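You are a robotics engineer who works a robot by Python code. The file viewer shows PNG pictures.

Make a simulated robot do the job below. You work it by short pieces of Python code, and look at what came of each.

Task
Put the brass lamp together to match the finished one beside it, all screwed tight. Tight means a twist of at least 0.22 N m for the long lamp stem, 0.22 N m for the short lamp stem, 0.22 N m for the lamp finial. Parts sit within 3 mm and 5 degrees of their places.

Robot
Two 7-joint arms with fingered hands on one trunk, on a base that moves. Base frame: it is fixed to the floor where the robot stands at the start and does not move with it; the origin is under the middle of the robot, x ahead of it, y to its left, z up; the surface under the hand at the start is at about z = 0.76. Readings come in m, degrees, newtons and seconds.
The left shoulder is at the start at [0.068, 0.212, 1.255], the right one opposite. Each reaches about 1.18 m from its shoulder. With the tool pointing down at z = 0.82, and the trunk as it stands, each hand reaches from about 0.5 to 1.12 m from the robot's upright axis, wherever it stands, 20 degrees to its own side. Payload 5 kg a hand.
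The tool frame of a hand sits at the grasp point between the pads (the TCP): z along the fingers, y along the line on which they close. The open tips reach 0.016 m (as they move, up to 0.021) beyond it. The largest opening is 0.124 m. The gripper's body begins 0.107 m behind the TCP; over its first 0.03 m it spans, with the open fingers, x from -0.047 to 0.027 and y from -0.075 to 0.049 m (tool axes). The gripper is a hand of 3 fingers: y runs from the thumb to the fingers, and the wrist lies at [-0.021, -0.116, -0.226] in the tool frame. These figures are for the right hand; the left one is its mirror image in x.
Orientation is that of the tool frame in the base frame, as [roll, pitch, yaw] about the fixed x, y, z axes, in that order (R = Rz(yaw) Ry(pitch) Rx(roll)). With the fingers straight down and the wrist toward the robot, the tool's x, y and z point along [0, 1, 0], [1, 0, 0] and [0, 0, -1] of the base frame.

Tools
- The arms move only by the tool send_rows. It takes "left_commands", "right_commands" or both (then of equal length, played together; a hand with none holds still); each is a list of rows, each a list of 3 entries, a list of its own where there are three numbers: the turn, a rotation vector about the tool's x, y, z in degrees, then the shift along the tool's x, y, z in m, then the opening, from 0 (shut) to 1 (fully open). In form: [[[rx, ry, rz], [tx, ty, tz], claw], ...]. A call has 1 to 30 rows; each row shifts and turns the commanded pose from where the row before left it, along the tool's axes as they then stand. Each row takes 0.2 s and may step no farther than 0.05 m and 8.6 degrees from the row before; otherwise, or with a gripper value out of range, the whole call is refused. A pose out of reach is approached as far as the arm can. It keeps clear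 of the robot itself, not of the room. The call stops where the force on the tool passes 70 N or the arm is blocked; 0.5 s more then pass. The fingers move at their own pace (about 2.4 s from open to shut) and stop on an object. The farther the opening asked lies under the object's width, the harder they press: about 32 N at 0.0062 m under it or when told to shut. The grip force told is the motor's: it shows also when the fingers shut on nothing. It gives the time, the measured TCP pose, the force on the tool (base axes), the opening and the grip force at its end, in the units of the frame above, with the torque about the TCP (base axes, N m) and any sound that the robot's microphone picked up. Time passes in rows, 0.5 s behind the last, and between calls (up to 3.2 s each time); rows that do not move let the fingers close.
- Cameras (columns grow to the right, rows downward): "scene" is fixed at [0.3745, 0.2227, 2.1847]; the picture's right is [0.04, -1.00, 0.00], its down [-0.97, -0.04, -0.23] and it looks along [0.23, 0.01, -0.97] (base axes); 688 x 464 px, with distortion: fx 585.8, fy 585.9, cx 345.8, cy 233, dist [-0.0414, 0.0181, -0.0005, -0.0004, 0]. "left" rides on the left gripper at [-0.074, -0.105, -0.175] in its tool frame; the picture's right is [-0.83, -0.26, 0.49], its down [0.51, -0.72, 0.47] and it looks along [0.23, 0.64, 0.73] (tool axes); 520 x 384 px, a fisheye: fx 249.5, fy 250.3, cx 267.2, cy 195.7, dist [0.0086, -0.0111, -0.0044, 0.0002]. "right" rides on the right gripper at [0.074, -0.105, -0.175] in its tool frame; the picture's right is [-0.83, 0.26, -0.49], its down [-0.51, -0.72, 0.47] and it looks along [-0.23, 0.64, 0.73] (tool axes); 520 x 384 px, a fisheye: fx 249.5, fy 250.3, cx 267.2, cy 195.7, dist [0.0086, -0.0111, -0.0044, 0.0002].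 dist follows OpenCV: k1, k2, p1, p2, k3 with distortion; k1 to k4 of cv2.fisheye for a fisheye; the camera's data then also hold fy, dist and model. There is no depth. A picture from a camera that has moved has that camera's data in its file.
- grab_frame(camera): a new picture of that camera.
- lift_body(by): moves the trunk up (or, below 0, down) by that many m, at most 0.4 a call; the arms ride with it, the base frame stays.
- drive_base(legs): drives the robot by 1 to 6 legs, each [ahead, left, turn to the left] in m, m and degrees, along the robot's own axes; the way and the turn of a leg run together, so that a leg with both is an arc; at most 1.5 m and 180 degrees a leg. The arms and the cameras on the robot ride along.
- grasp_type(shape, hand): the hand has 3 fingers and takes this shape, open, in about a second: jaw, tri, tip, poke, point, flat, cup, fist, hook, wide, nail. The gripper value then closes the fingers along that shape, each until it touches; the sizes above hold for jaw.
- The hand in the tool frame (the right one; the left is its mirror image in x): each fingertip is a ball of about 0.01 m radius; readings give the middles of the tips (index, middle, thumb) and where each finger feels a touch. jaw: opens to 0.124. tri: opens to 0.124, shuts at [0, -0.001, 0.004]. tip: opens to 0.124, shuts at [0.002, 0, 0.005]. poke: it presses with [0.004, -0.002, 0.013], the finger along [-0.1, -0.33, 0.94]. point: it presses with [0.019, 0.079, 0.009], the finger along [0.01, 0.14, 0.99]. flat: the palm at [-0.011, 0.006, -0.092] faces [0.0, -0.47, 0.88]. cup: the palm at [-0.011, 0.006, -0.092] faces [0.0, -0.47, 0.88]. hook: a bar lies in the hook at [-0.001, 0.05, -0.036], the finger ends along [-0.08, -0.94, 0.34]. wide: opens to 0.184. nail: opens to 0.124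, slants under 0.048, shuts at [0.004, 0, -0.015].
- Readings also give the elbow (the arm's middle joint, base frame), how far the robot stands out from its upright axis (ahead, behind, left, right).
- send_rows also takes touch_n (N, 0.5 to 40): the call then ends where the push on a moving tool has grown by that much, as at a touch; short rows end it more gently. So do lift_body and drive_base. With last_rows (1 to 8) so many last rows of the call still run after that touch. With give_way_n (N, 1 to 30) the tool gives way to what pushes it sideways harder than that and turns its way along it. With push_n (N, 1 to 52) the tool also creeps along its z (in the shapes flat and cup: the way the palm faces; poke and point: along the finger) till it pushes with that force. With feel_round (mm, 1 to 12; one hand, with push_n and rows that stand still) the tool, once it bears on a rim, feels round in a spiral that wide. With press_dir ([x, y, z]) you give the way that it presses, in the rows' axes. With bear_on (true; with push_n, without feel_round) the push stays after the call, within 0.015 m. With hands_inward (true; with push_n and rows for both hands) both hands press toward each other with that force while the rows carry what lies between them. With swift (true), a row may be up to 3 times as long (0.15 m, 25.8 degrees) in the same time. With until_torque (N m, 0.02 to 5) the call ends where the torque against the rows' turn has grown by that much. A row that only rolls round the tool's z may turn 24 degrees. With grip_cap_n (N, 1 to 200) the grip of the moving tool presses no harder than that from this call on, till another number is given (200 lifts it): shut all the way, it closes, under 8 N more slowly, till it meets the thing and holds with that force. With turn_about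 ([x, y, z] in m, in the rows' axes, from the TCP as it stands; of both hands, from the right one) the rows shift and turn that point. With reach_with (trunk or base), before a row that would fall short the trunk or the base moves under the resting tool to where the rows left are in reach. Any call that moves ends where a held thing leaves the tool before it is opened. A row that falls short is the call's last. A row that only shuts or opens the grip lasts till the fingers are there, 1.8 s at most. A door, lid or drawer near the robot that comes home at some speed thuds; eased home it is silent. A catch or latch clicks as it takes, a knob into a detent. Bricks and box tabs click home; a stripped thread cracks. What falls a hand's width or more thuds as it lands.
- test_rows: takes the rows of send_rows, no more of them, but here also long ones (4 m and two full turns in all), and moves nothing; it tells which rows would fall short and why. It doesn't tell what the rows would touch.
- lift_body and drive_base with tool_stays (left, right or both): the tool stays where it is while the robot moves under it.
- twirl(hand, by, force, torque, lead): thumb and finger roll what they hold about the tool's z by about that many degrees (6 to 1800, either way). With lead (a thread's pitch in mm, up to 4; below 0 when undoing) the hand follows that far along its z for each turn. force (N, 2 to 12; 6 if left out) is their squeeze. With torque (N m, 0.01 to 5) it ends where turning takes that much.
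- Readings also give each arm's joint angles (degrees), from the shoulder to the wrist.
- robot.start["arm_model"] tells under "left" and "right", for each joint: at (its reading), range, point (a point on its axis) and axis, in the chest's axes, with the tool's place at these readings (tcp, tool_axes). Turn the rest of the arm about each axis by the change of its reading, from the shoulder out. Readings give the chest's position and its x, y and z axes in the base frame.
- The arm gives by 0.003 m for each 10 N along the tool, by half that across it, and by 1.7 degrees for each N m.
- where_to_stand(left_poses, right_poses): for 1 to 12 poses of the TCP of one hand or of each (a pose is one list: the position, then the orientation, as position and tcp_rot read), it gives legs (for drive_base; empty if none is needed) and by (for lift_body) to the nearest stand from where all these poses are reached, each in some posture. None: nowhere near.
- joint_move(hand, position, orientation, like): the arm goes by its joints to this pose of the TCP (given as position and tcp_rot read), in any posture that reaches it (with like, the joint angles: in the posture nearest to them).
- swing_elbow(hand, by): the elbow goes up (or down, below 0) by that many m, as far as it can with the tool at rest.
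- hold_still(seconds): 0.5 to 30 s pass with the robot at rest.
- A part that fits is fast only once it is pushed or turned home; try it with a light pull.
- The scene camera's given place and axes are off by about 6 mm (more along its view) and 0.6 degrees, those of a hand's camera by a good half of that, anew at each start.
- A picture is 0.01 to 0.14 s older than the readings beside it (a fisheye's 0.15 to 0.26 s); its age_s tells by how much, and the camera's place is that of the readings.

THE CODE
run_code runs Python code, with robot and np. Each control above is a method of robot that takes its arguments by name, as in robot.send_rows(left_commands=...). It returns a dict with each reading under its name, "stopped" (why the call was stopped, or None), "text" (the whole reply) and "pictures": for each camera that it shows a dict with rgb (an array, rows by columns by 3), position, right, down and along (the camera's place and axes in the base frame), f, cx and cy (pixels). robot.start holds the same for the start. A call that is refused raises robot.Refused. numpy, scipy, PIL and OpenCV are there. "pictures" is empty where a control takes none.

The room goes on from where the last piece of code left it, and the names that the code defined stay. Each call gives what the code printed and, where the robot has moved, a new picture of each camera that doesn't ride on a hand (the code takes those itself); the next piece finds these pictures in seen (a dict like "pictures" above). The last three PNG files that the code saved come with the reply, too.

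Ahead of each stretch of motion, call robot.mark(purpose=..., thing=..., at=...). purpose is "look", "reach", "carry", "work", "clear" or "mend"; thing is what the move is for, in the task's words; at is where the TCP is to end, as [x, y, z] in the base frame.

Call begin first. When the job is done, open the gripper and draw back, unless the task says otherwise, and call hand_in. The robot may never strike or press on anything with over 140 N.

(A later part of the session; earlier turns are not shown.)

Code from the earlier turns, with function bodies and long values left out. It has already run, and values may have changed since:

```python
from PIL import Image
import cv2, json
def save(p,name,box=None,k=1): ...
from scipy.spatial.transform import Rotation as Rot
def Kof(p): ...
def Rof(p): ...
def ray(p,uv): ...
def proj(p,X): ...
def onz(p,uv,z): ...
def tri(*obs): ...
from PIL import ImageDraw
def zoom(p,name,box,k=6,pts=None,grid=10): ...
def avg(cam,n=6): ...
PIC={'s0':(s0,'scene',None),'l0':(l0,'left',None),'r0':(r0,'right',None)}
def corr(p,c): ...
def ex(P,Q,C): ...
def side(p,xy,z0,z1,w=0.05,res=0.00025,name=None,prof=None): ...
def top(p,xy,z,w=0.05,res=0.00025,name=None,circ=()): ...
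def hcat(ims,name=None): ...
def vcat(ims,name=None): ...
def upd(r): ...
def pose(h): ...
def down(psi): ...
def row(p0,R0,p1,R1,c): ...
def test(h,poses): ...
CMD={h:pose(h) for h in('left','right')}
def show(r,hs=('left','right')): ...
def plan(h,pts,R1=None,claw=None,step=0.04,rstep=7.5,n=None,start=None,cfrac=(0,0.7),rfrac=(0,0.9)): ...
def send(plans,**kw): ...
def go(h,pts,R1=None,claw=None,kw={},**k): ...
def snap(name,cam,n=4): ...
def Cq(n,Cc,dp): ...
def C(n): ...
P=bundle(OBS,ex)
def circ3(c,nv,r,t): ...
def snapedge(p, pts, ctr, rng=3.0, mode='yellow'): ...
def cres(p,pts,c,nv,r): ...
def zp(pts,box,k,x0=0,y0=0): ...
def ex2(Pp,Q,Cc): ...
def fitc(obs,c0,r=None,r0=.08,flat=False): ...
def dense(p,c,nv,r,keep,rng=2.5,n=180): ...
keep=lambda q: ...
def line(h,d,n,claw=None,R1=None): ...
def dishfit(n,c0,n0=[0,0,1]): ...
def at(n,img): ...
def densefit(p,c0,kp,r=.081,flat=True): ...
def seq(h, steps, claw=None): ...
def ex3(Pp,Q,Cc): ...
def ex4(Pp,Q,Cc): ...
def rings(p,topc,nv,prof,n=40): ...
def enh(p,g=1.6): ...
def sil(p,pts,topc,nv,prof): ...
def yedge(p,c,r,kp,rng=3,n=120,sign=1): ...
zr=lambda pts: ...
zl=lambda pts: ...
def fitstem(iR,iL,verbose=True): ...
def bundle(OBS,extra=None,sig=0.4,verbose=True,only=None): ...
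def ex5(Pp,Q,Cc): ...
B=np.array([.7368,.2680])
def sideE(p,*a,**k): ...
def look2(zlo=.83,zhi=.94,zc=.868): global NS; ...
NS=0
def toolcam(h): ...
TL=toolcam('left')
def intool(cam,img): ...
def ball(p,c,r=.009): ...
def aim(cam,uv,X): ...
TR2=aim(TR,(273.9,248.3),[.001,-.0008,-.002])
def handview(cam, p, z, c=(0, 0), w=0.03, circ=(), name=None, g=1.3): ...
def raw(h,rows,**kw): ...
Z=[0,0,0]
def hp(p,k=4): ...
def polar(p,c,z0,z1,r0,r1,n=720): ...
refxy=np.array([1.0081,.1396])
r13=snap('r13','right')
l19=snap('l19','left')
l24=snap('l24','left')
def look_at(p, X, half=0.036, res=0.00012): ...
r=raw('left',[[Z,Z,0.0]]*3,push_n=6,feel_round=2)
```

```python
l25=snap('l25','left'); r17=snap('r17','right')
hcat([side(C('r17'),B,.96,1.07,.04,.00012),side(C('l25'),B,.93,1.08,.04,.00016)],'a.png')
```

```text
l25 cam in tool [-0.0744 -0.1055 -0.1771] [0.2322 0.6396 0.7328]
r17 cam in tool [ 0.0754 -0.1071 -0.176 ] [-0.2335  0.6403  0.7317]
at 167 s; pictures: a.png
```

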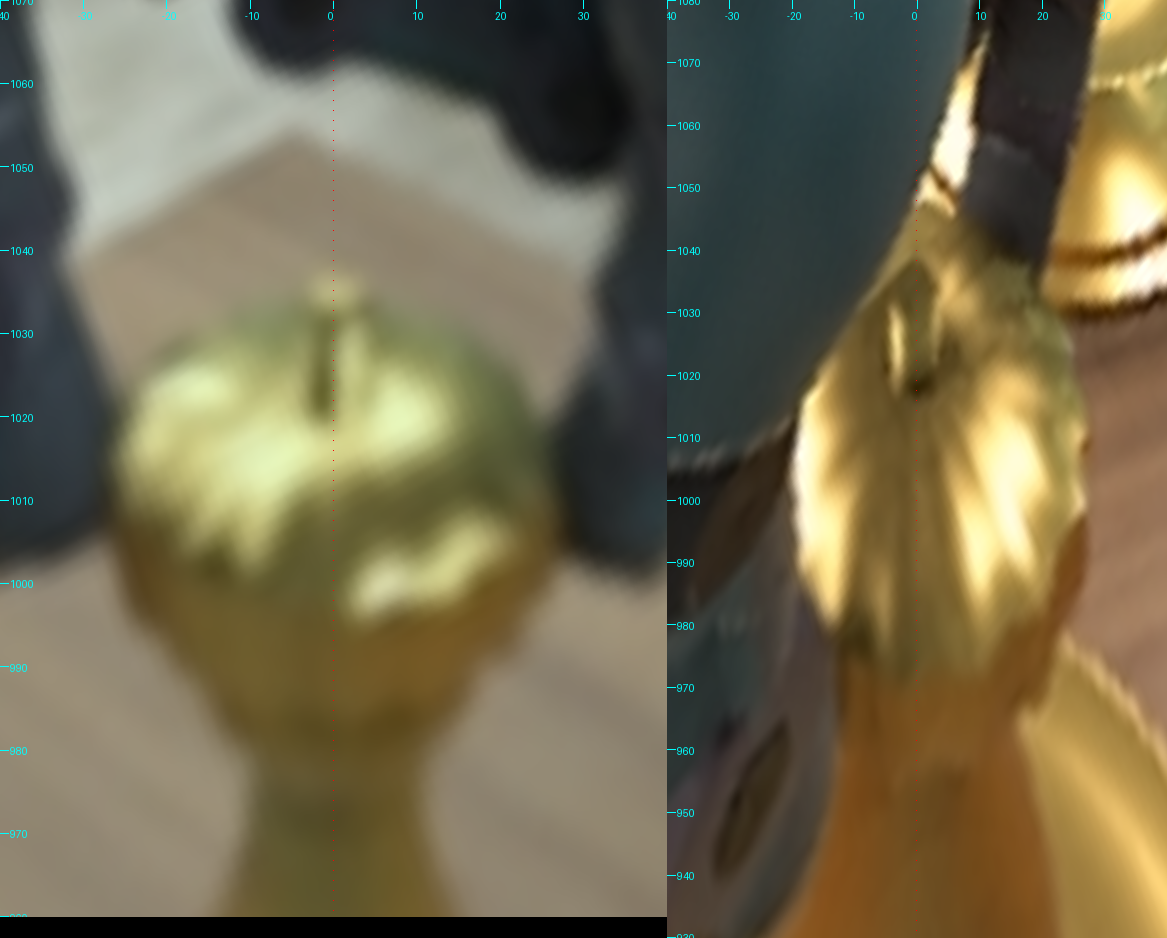

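```python
robot.mark(purpose='clear',thing='lamp ring',at=[.745,.52,1.03])
r=raw('left',[[Z,Z,0.62]],grip_cap_n=200)
p0=CMD['left'][0]
r=go('left',[p0+[0,.002,.04],[.738,.34,1.07],[.745,.52,1.035]],down(-65),step=0.04,rfrac=(.25,1))
robot.mark(purpose='reach',thing='short lamp stem',at=[.622,-.075,.858])
print(CMD['right'][0],CMD['right'][1].as_euler('xyz',degrees=True))
r=go('right',[[.63,-.05,1.0],[.6215,-.078,.935]],down(0),0.38,step=0.03,rfrac=(0,.6))
```

```text
t 168.4 stopped: None
  left {'position': [0.7382, 0.2706, 1.016], 'tcp_rot': [-179.9, 0.5, 45.3], 'contact_force': [0.5, 0.5, -0.2], 'wrist_torque': [0.02, 0.0, -0.01], 'finger_gap': 0.0789, 'gripper_force': 0.1, 'shape': 'tip', 'fingertips': [[0.0001, 0.0479, 0.0048], [0.0131, -0.0048, -0.0564], [0.0005, -0.0493, 0.004]], 'joint angles': [71.6, 49.4, -29.9, 103.9, 73.5, -80.9, -9.4], 'elbow': [0.321, 0.5624, 1.0523]}
  + left_mean force : [0.12, -0.04, 0.42]
  + right_mean force : [0.16, 0.13, 0.03]
  + left joints allow a turn about the tool's z of : [170.0, -170.0]
  err mm left [ 0.   0.  -0.4] [ 0.0703  0.0711 -0.0009]
t 170.7 stopped: None
  left {'position': [0.7454, 0.5196, 1.0349], 'tcp_rot': [-179.9, -0.1, 24.9], 'contact_force': [0.4, 0.9, -0.1], 'wrist_torque': [-0.01, 0.01, -0.01], 'finger_gap': 0.079, 'gripper_force': 0.0, 'shape': 'tip', 'fingertips': [[0.0001, 0.0479, 0.0048], [0.0131, -0.0048, -0.0564], [-0.0003, -0.0492, 0.0038]], 'joint angles': [76.0, 56.1, -22.8, 75.1, 92.2, -94.8, -57.0], 'elbow': [0.3007, 0.6013, 1.1019]}
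  + left joints allow a turn about the tool's z of : [110.0, -220.0]
  err mm left [ 0.4 -0.4 -0.1] [ 0.1329 -0.0485 -0.0999]
[0.66 0.05 1.05] [180.   0. 125.]
t 173.1 stopped: None
  right {'position': [0.6176, -0.0782, 0.935], 'tcp_rot': [179.9, -0.3, 89.6], 'contact_force': [-0.3, -1.3, -0.6], 'wrist_torque': [0.03, 0.01, 0.0], 'finger_gap': 0.0488, 'gripper_force': 0.1, 'shape': 'tip', 'fingertips': [[0.0014, 0.0331, 0.0048], [-0.0138, -0.0046, -0.0572], [0.0, -0.0346, 0.0033]], 'joint angles': [70.3, 37.9, -52.8, 129.6, 28.7, -100.6, 63.5], 'elbow': [0.3606, -0.4828, 0.9899]}
  + right joints allow a turn about the tool's z of : [20.0, -250.0]
  err mm right [-3.9 -0.2  0. ] [ 0.2996 -0.101  -0.4003]
at 173 s; pictures: scene
```

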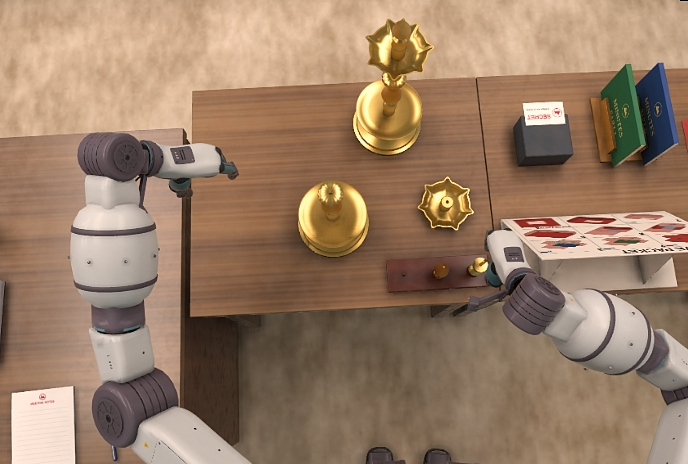

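```python
l26=snap('l26','left'); r18=snap('r18','right'); save(l26,'b.png',k=2)
zf=pose('right')[0][2]-.858
hcat([handview(TR2,r18,zf,circ=(.004,.016)),handview(TR2,r18,zf-.051,circ=(.004,)),zoom(enh(r18,1.3),None,(200,220,290,310),6)],'a.png')
hcat([side(C('l26'),B,.96,1.07,.04,.00015),zoom(r13,None,(195,340,270,384),8,pts=proj(C('r13'),[P['shortfl'],P['shorttip']]))],'c.png')
```

```text
l26 cam in tool [-0.0737 -0.1075 -0.1762] [0.2298 0.6414 0.732 ]
r18 cam in tool [ 0.0757 -0.1061 -0.1725] [-0.2314  0.6411  0.7317]
at 173 s; pictures: b.png, a.png, c.png
```

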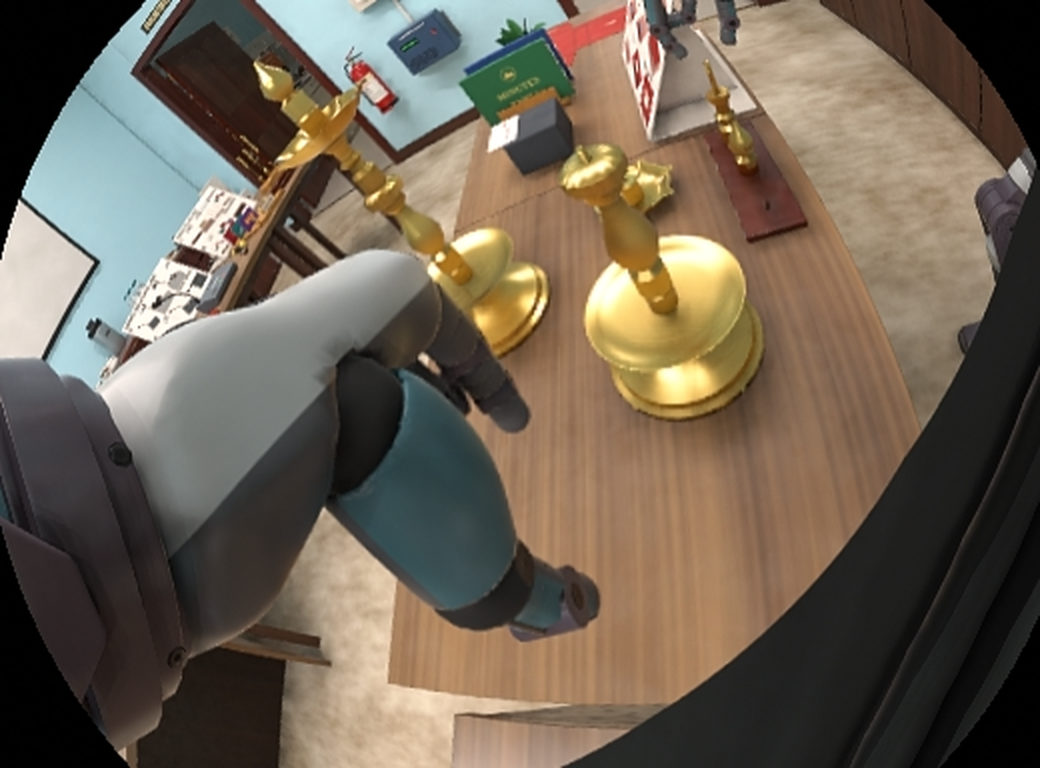

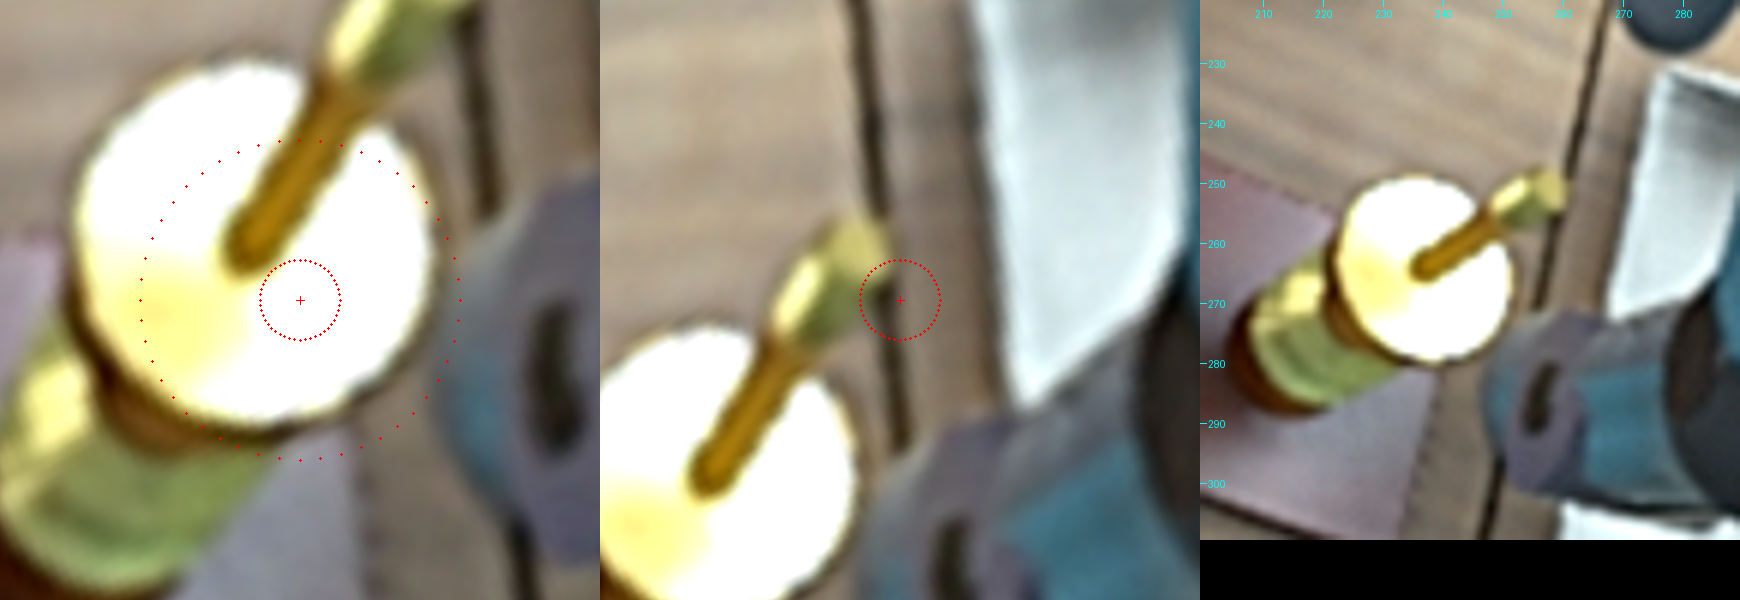

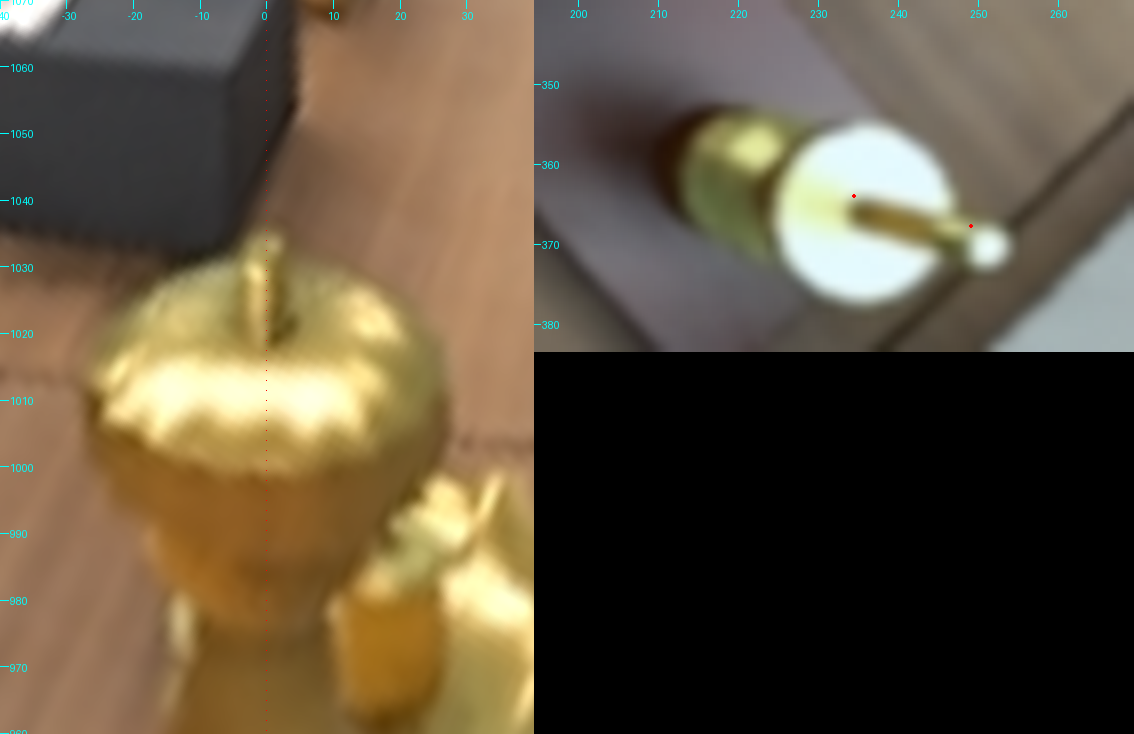

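```python
hcat([side(C('l26'),refxy,.97,1.27,.08,.00028),side(C('r13'),refxy,1.05,1.27,.08,.00028),side(C('l26'),P['shortfl'],.75,.96,.04,.00025)],'a.png')
```

```text
at 173 s; pictures: a.png
```

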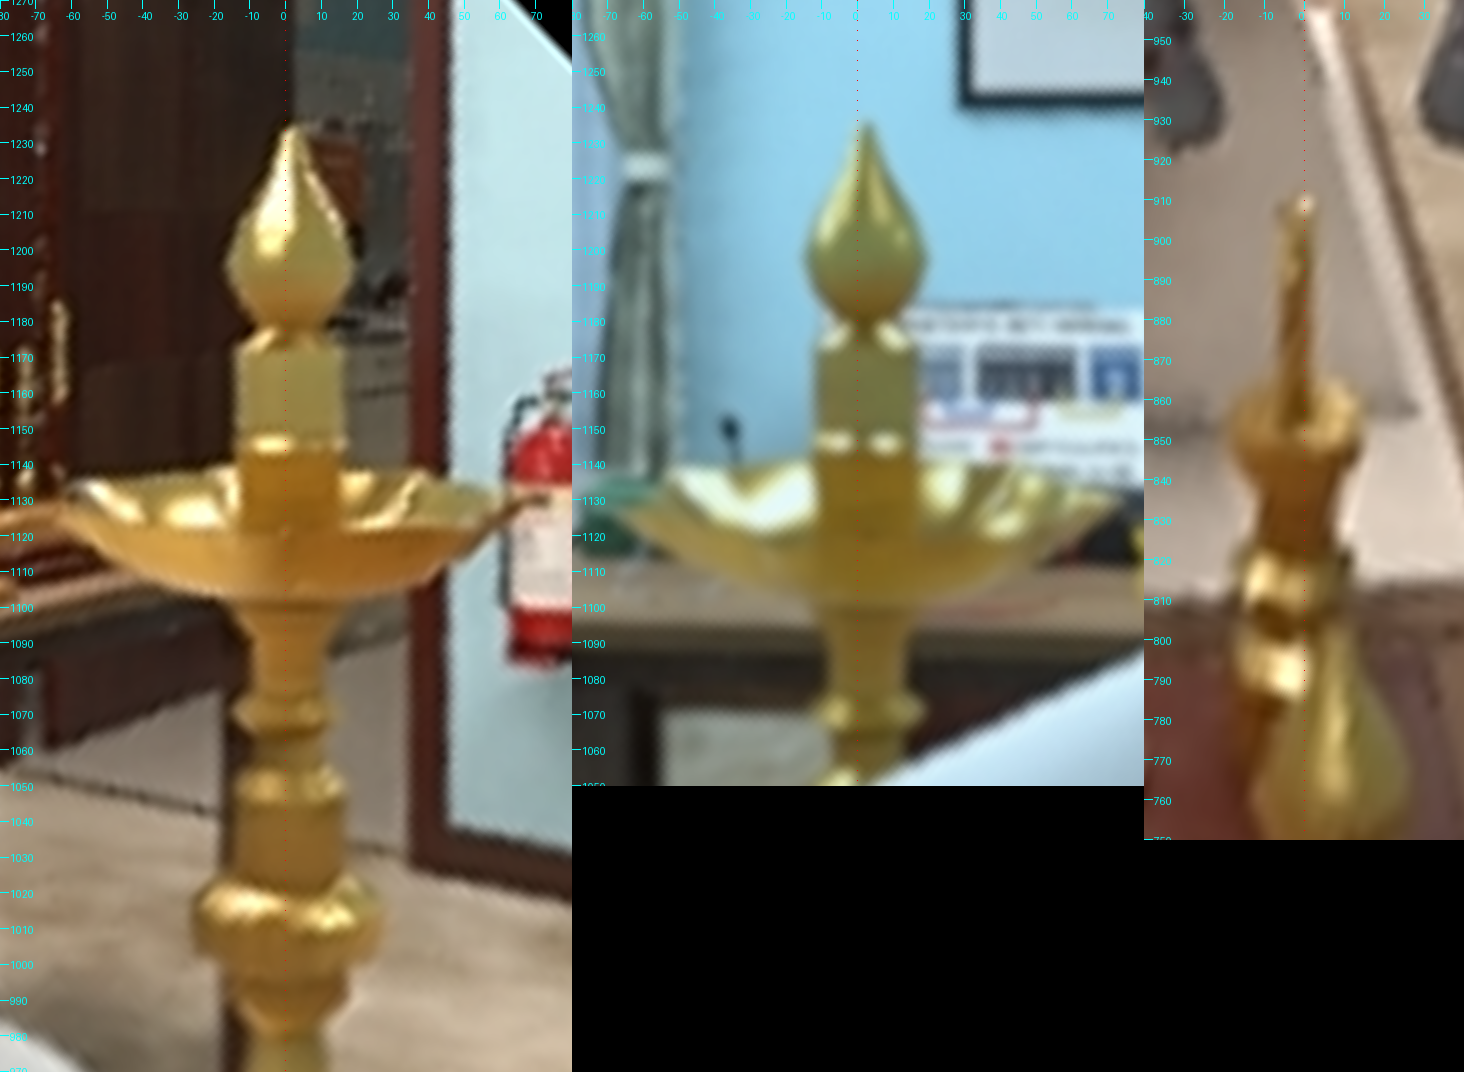

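```python
p0=CMD['right'][0]; d=down(0).apply([.0021,.0067,0])
r=go('right',[p0+d+[0,0,-.02],p0+d+[0,0,-.047]],step=0.015)
```

```text
t 174.5 stopped: None
  right {'position': [0.6264, -0.0747, 0.8869], 'tcp_rot': [-179.9, -0.4, 89.7], 'contact_force': [-0.2, -0.6, -0.6], 'wrist_torque': [0.0, -0.01, 0.02], 'finger_gap': 0.0488, 'gripper_force': 0.2, 'shape': 'tip', 'fingertips': [[0.0014, 0.0331, 0.0048], [-0.0138, -0.0046, -0.0572], [0.0, -0.0346, 0.0033]], 'joint angles': [67.6, 38.2, -55.3, 126.7, 24.8, -95.7, 63.6], 'elbow': [0.3462, -0.4851, 0.9756]}
  + right joints allow a turn about the tool's z of : [30.0, -250.0]
  err mm right [-1.8  1.2 -1.1] [ 0.4003  0.099  -0.2996]
at 175 s; pictures: scene
```

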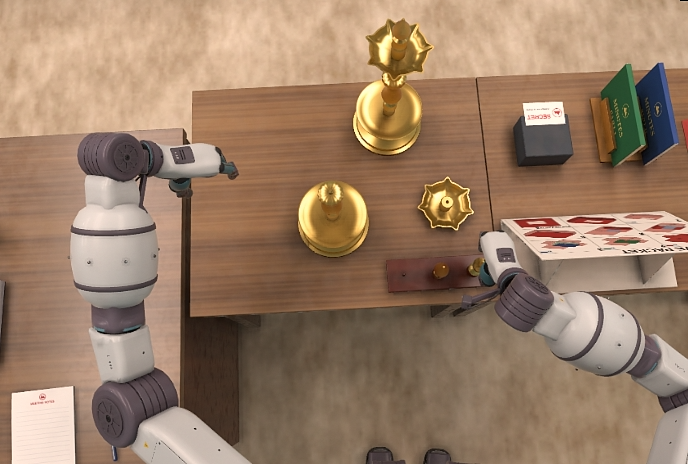

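```python
r19=snap('r19','right'); l27=snap('l27','left',8)
zf=pose('right')[0][2]-.857
hcat([handview(TR2,r19,zf,circ=(.004,.017),g=1),handview(TR2,r19,zf-.051,circ=(.004,),g=1),side(C('l27'),P['shortfl'],.80,.95,.06,.00025)],'a.png')
```

```text
r19 cam in tool [ 0.0756 -0.107  -0.1755] [-0.235   0.6428  0.7291]
l27 cam in tool [-0.0737 -0.1075 -0.1762] [0.2298 0.6414 0.732 ]
at 175 s; pictures: a.png
```

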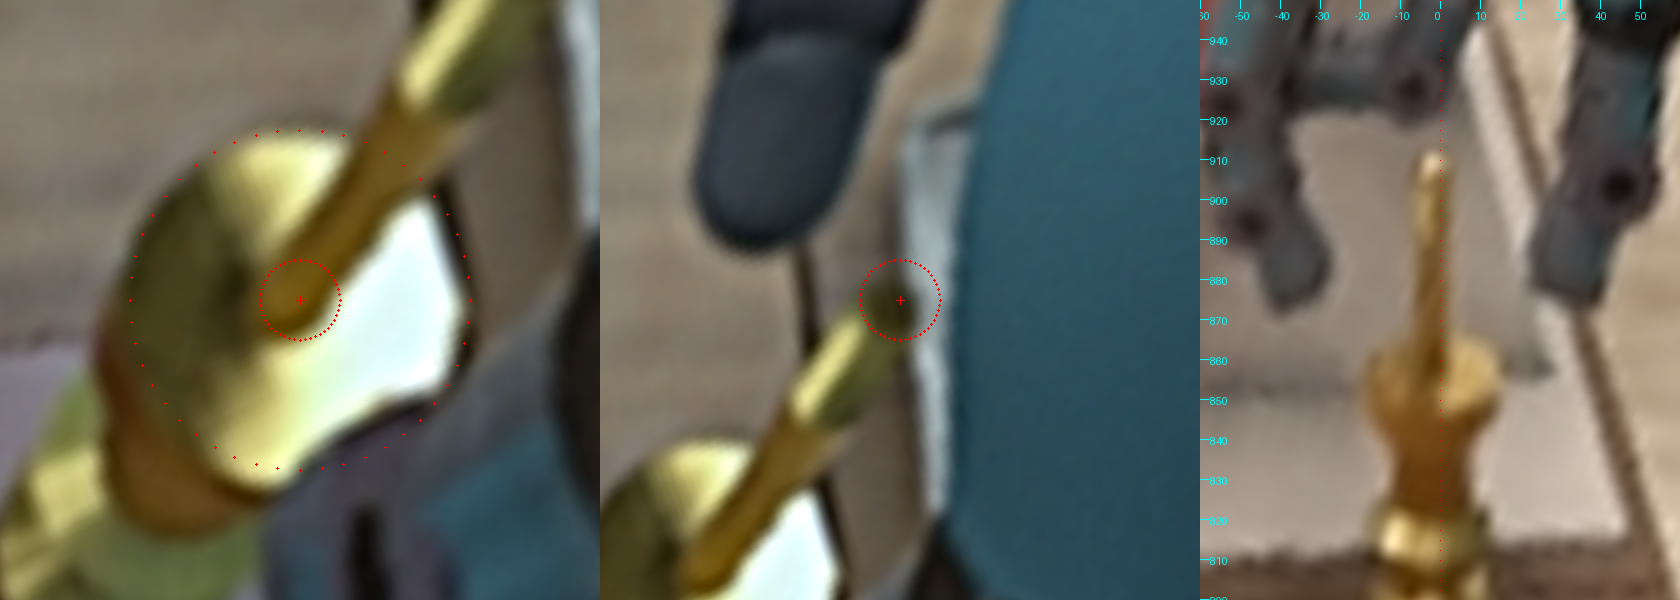

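```python
d=down(0).apply([-.0020,.0008,0])
r=send({'right':seq('right',[(d+[0,0,-.003],1),([0,0,-.0285],6)])},touch_n=3)
```

```text
t 176.3 stopped: None
  right {'position': [0.6269, -0.0759, 0.8541], 'tcp_rot': [179.9, -0.3, 89.7], 'contact_force': [0.5, 0.0, -0.7], 'wrist_torque': [0.0, -0.03, 0.01], 'finger_gap': 0.0488, 'gripper_force': 0.1, 'shape': 'tip', 'fingertips': [[0.0014, 0.0331, 0.0048], [-0.0138, -0.0046, -0.0572], [0.0, -0.0346, 0.0033]], 'joint angles': [65.1, 38.5, -56.3, 125.0, 22.2, -92.4, 63.5], 'elbow': [0.3354, -0.4866, 0.9647]}
  + right joints allow a turn about the tool's z of : [30.0, -250.0]
  err mm right [-2.1  2.  -2.4] [ 0.2997 -0.1008 -0.3003]
at 176 s; pictures: scene
```

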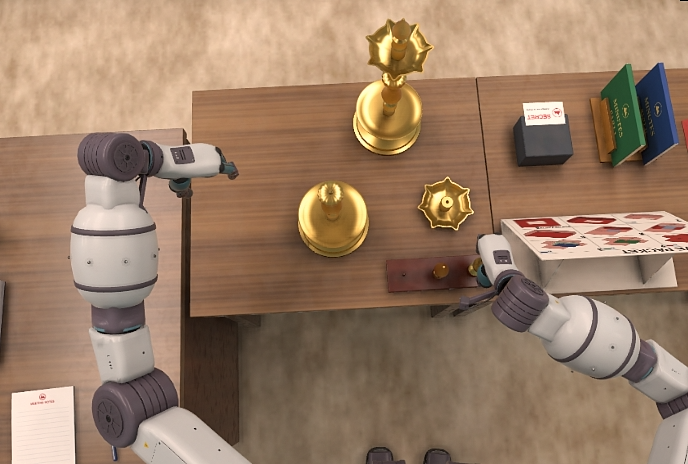

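```python
r20=snap('r20','right'); l28=snap('l28','left',8)
zf=pose('right')[0][2]-.8555
hcat([handview(TR2,r20,zf,circ=(.004,.017),g=1.2),side(C('l28'),P['shortfl'],.80,.95,.06,.00025)],'a.png')
```

```text
r20 cam in tool [ 0.0743 -0.1054 -0.1763] [-0.2333  0.6403  0.7318]
l28 cam in tool [-0.0739 -0.1074 -0.1762] [0.2309 0.6408 0.7321]
at 176 s; pictures: a.png
```

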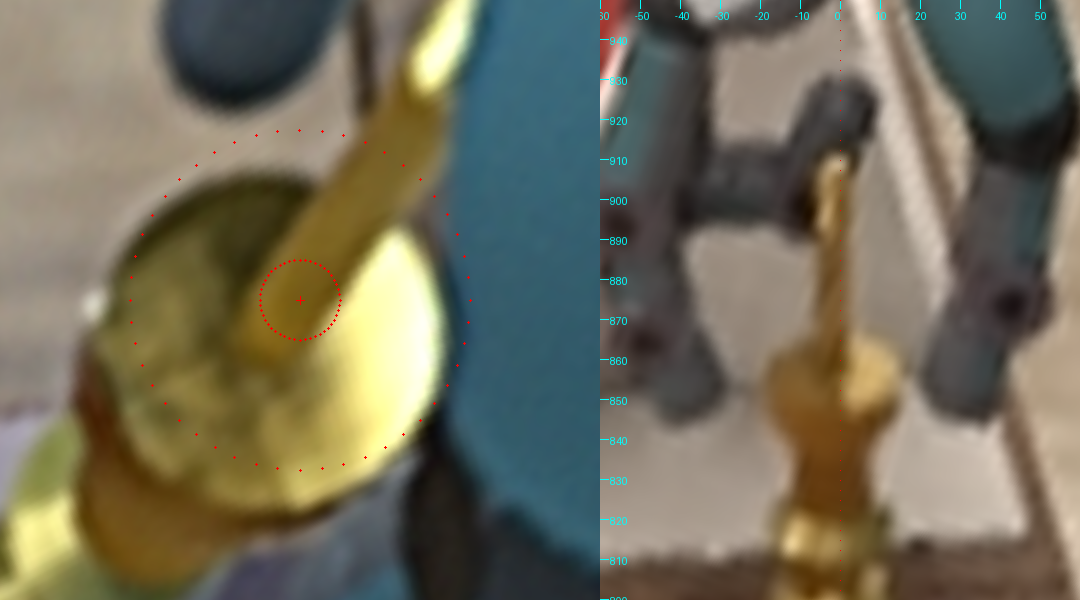

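```python
r=raw('right',[[Z,[0,-.0012,.0018],.33],[Z,Z,0.0],[Z,Z,0.0],[Z,Z,0.0],[Z,Z,0.0]])
r21=snap('r21','right'); l29=snap('l29','left',8)
hcat([handview(TR2,r21,0,circ=(.004,.017),g=1.2),side(C('l29'),P['shortfl'],.80,.95,.06,.00025)],'a.png')
```

```text
t 178.0 stopped: None
  right {'position': [0.6248, -0.0767, 0.853], 'tcp_rot': [180.0, -0.4, 89.7], 'contact_force': [0.3, 0.1, 0.1], 'wrist_torque': [0.05, 0.02, 0.01], 'finger_gap': 0.0294, 'gripper_force': 32.5, 'shape': 'tip', 'fingertips': [[0.0015, 0.0236, 0.0044], [-0.0124, -0.0038, -0.0688], [-0.0007, -0.0241, 0.0027]], 'joint angles': [65.4, 38.9, -57.1, 125.2, 22.2, -92.1, 64.2], 'elbow': [0.3336, -0.4899, 0.966]}
  + left_mean force : [-0.03, 0.12, 0.1]
  + right_mean force : [-0.38, -0.01, 0.04]
  + right_touch : [[0.0018, 0.0172, 0.0041], None, [0.0013, -0.016, 0.0034]]
  + right joints allow a turn about the tool's z of : [30.0, -250.0]
  err mm right [-3.   1.2 -1.7] [ 0.4   -0.001 -0.3  ]
r21 cam in tool [ 0.0758 -0.1057 -0.1758] [-0.2324  0.6419  0.7307]
l29 cam in tool [-0.0737 -0.1075 -0.1762] [0.2298 0.6413 0.7321]
at 178 s; pictures: scene, a.png
```

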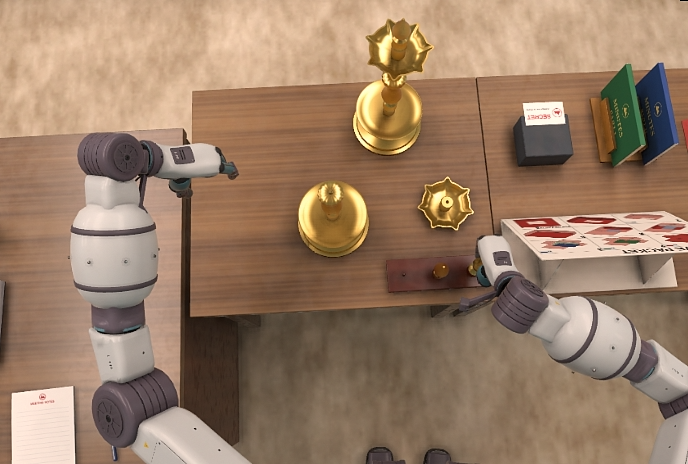

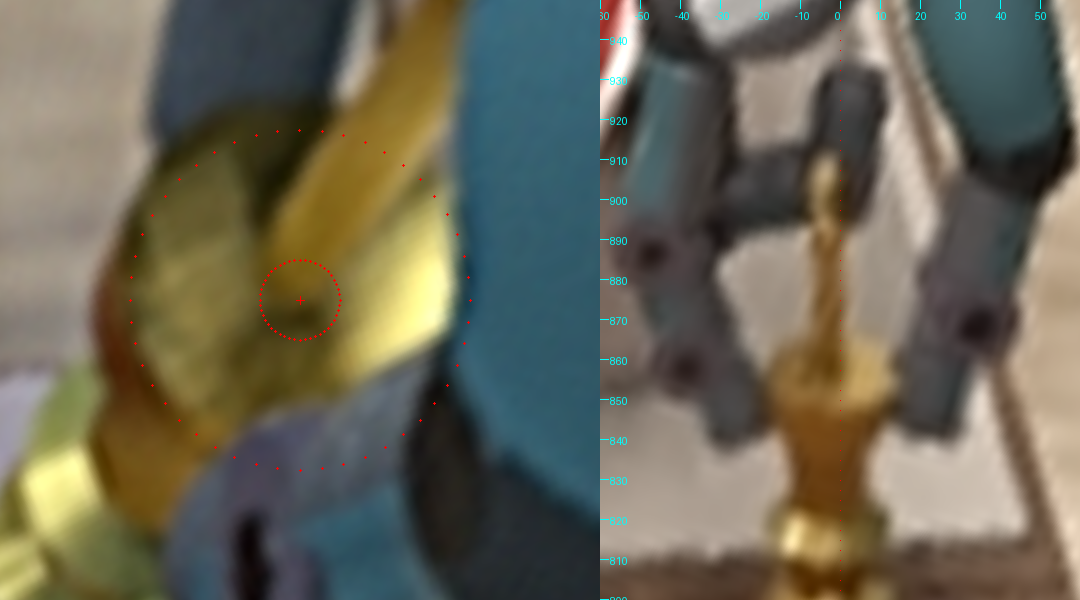

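```python
CMD['right']=(np.array([.6255,-.0765,.8532]),Rot.from_euler('xyz',[180,-.35,89.7],degrees=True))
robot.mark(purpose='carry',thing='short lamp stem',at=[.738,.271,1.11])
p0=CMD['right'][0]
r=go('right',[p0+[0,0,.025]],step=0.01)
if not r['stopped'] and r['right_finger_gap']>.015:
    r=go('right',[p0+[0,.003,.13],[.65,.03,1.09],[.705,.19,1.135],[.738,.2705,1.128]],down(60),step=0.04,rfrac=(.25,.92))
```

```text
t 179.1 stopped: None
  right {'position': [0.626, -0.0768, 0.8787], 'tcp_rot': [180.0, -0.4, 89.7], 'contact_force': [0.2, -0.5, -3.5], 'wrist_torque': [0.0, 0.02, 0.0], 'finger_gap': 0.0292, 'gripper_force': 32.6, 'shape': 'tip', 'fingertips': [[0.0015, 0.0236, 0.0044], [-0.0127, -0.0026, -0.0707], [0.0002, -0.0226, 0.004]], 'joint angles': [66.8, 38.6, -55.7, 126.3, 24.2, -94.5, 63.7], 'elbow': [0.3383, -0.4856, 0.9707]}
  + right_touch : [[0.0021, 0.0174, 0.0039], None, [0.0009, -0.0164, 0.0027]]
  + right joints allow a turn about the tool's z of : [30.0, -250.0]
  err mm right [ 0.5 -0.3  0.5] [ 0.05   -0.0003  0.    ]
t 182.6 stopped: None
  right {'position': [0.7394, 0.2724, 1.1269], 'tcp_rot': [-179.8, 0.1, 149.9], 'contact_force': [0.0, -0.2, -2.6], 'wrist_torque': [-0.02, 0.0, 0.02], 'finger_gap': 0.0287, 'gripper_force': 32.2, 'shape': 'tip', 'fingertips': [[0.0015, 0.0236, 0.0044], [-0.0127, -0.0026, -0.0707], [0.0029, -0.0227, 0.003]], 'joint angles': [100.2, 1.5, -55.9, 82.2, 61.2, -83.2, 8.7], 'elbow': [0.5353, -0.1924, 1.1489]}
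  + right_touch : [[0.0022, 0.017, 0.0031], None, [0.0015, -0.0161, 0.0031]]
  + right joints allow a turn about the tool's z of : [140.0, -100.0]
  err mm right [ 1.4  1.9 -1.1] [-0.2232  0.0136 -0.1002]
at 183 s; pictures: scene
```

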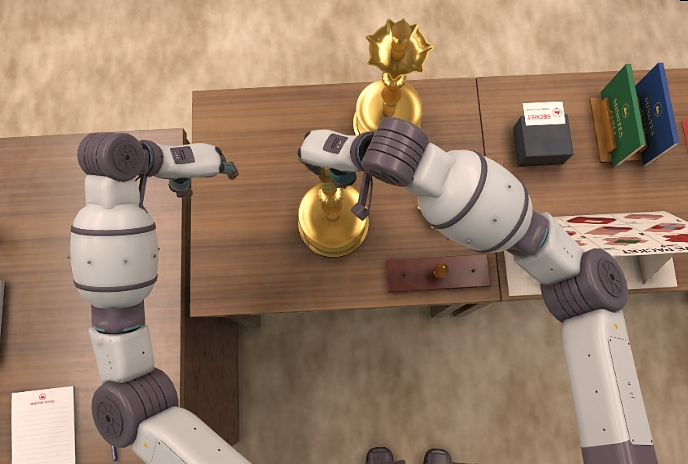

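```python
def look3(zl=(.99,1.17),zr=(.93,1.19),name='b.png'):
    global NS
    NS+=1; a='rr%d'%NS; b='ll%d'%NS; snap(a,'right',6); snap(b,'left',6)
    hcat([side(C(b),B,zl[0],zl[1],.04,.00018),sideE(C(a),B,zr[0],zr[1],.04,.00026),zoom(enh(PIC[a][0],1.2),None,(195,215,300,320),6)],name); return a,b
look3()
```

```text
rr6 cam in tool [ 0.0735 -0.1052 -0.1759] [-0.2311  0.6404  0.7326]
ll6 cam in tool [-0.074  -0.1073 -0.1762] [0.2307 0.6407 0.7323]
at 183 s; pictures: b.png
```

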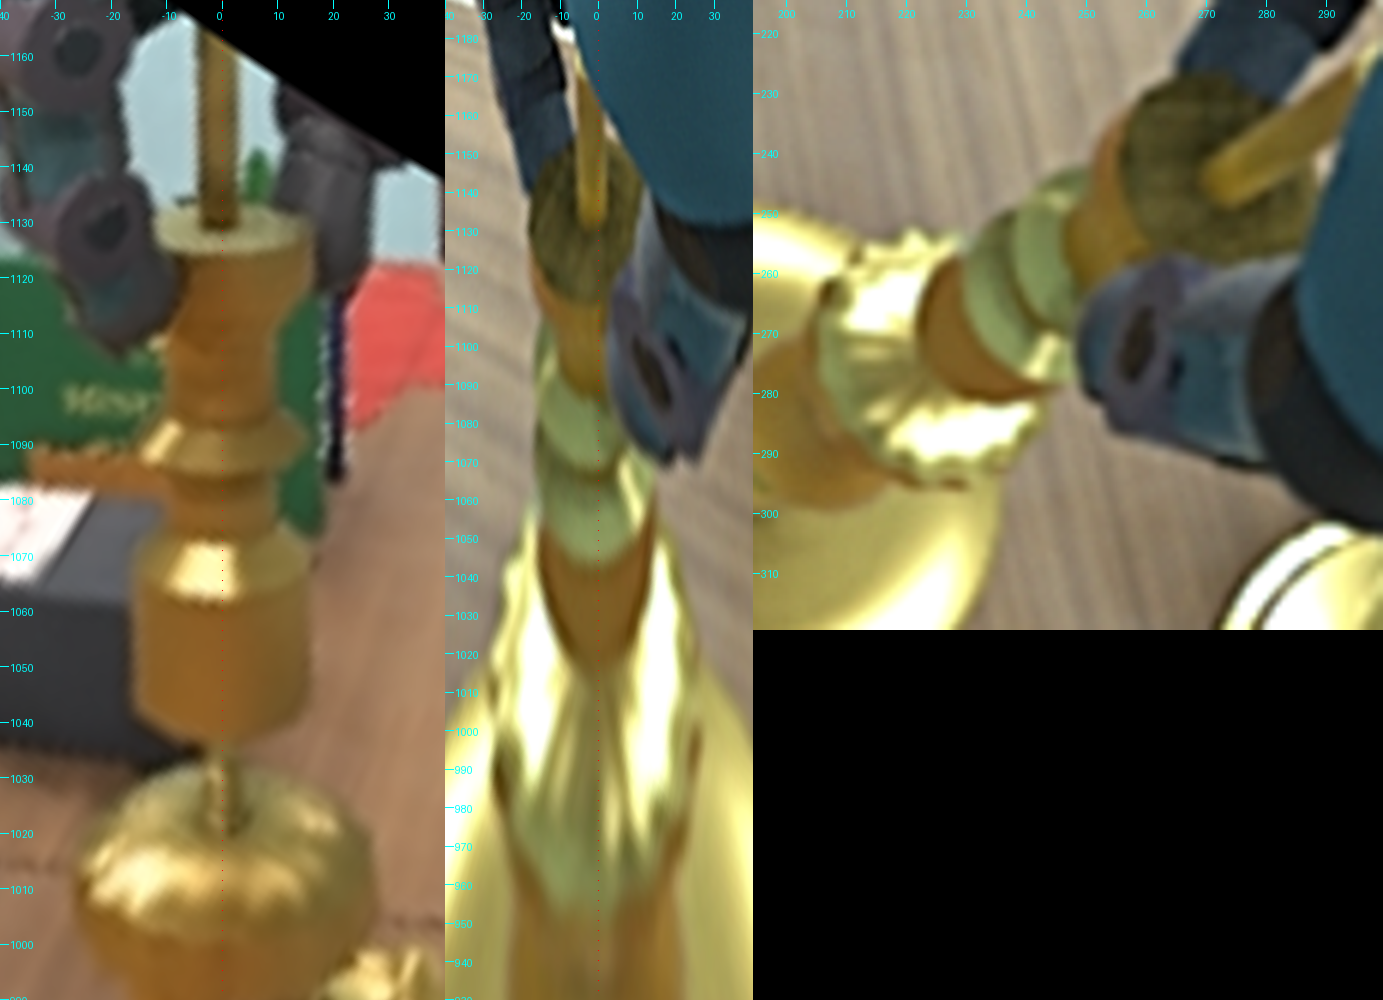

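```python
c0=CMD['right']
r=send({'right':seq('right',[([-.0005,-.0002,-.004],1),([0,0,-.018],9)])},touch_n=6)
```

```text
t 185.0 stopped: stopped in row 10 (right hand): the force on the tool changed by as much as was asked; the commanded pose now lies on the row's line, as far along as the tool got
  right {'position': [0.7395, 0.2697, 1.1101], 'tcp_rot': [179.9, 0.0, 149.9], 'contact_force': [-1.0, -2.8, -2.4], 'wrist_torque': [0.05, 0.0, 0.02], 'finger_gap': 0.0285, 'gripper_force': 32.2, 'shape': 'tip', 'fingertips': [[0.002, 0.0218, 0.0044], [-0.0132, -0.0024, -0.0707], [0.0013, -0.0236, 0.0033]], 'joint angles': [98.7, 2.0, -56.4, 83.1, 60.2, -82.2, 8.7], 'elbow': [0.5327, -0.1975, 1.1342]}
  + right_touch : [[0.0024, 0.016, 0.0044], None, [0.0027, -0.0175, 0.0025]]
  + right joints allow a turn about the tool's z of : [140.0, -100.0]
  + stopped in row 10 (right hand) : the force on the tool changed by as much as was asked; the commanded pose now lies on the row's line, as far along as the tool got
  err mm right [ 2.  -0.6  4.1] [ 0.0866 -0.0501 -0.1   ]
at 185 s; pictures: scene
```

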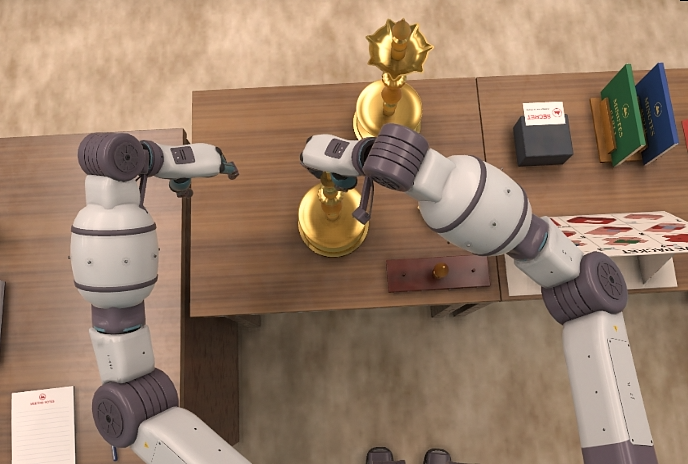

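```python
look3()
```

```text
rr7 cam in tool [ 0.0754 -0.1053 -0.1742] [-0.2335  0.6398  0.7322]
ll7 cam in tool [-0.0737 -0.1076 -0.1761] [0.2296 0.6419 0.7317]
at 185 s; pictures: b.png
```

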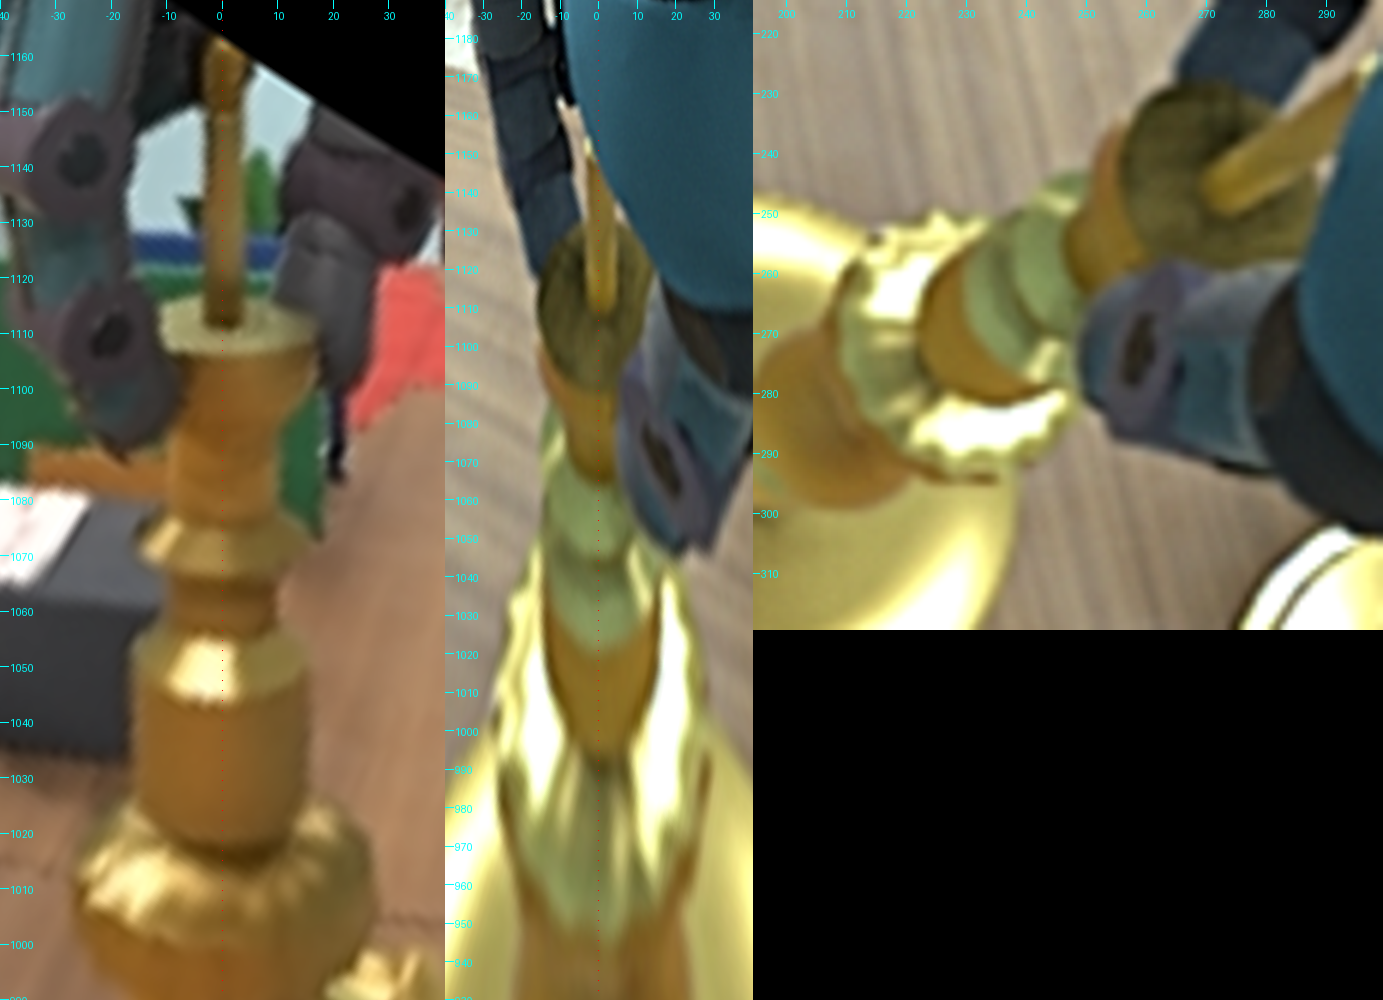

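```python
robot.mark(purpose='work',thing='short lamp stem',at=[.739,.2697,1.105])
r=upd(robot.twirl(hand='right',by=900,force=8,lead=2.0)); show(r,['right'])
```

```text
t 232.7 stopped: None
  right {'position': [0.7384, 0.2696, 1.1034], 'tcp_rot': [179.9, 0.0, 149.9], 'contact_force': [-0.1, -0.6, 0.1], 'wrist_torque': [0.02, 0.0, 0.0], 'finger_gap': 0.0349, 'gripper_force': 0.2, 'shape': 'tip', 'fingertips': [[0.0097, 0.0256, 0.004], [-0.0129, -0.0031, -0.0627], [-0.0068, -0.0282, 0.0033]], 'joint angles': [98.4, 2.0, -56.6, 83.1, 60.0, -82.0, 8.7], 'elbow': [0.5303, -0.1994, 1.1315]}
  + right_touch : [None, None, [-0.0055, -0.0171, 0.0026]]
  + fingers rolled : 899.0
  + strokes : 24
at 233 s; pictures: scene
```

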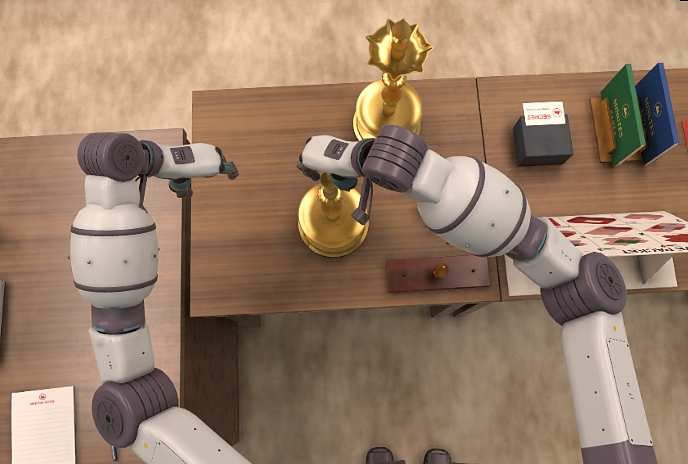

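```python
a,b=look3(); hcat([handview(TR2,PIC[a][0],-.003,circ=(.004,.017),g=1.2),handview(TR2,PIC['rr7'][0],-.003,circ=(.004,.017),g=1.2)],'a.png')
```

```text
rr8 cam in tool [ 0.0743 -0.1034 -0.1761] [-0.2336  0.6389  0.7329]
ll8 cam in tool [-0.0735 -0.1076 -0.1763] [0.2286 0.6413 0.7325]
at 233 s; pictures: b.png, a.png
```

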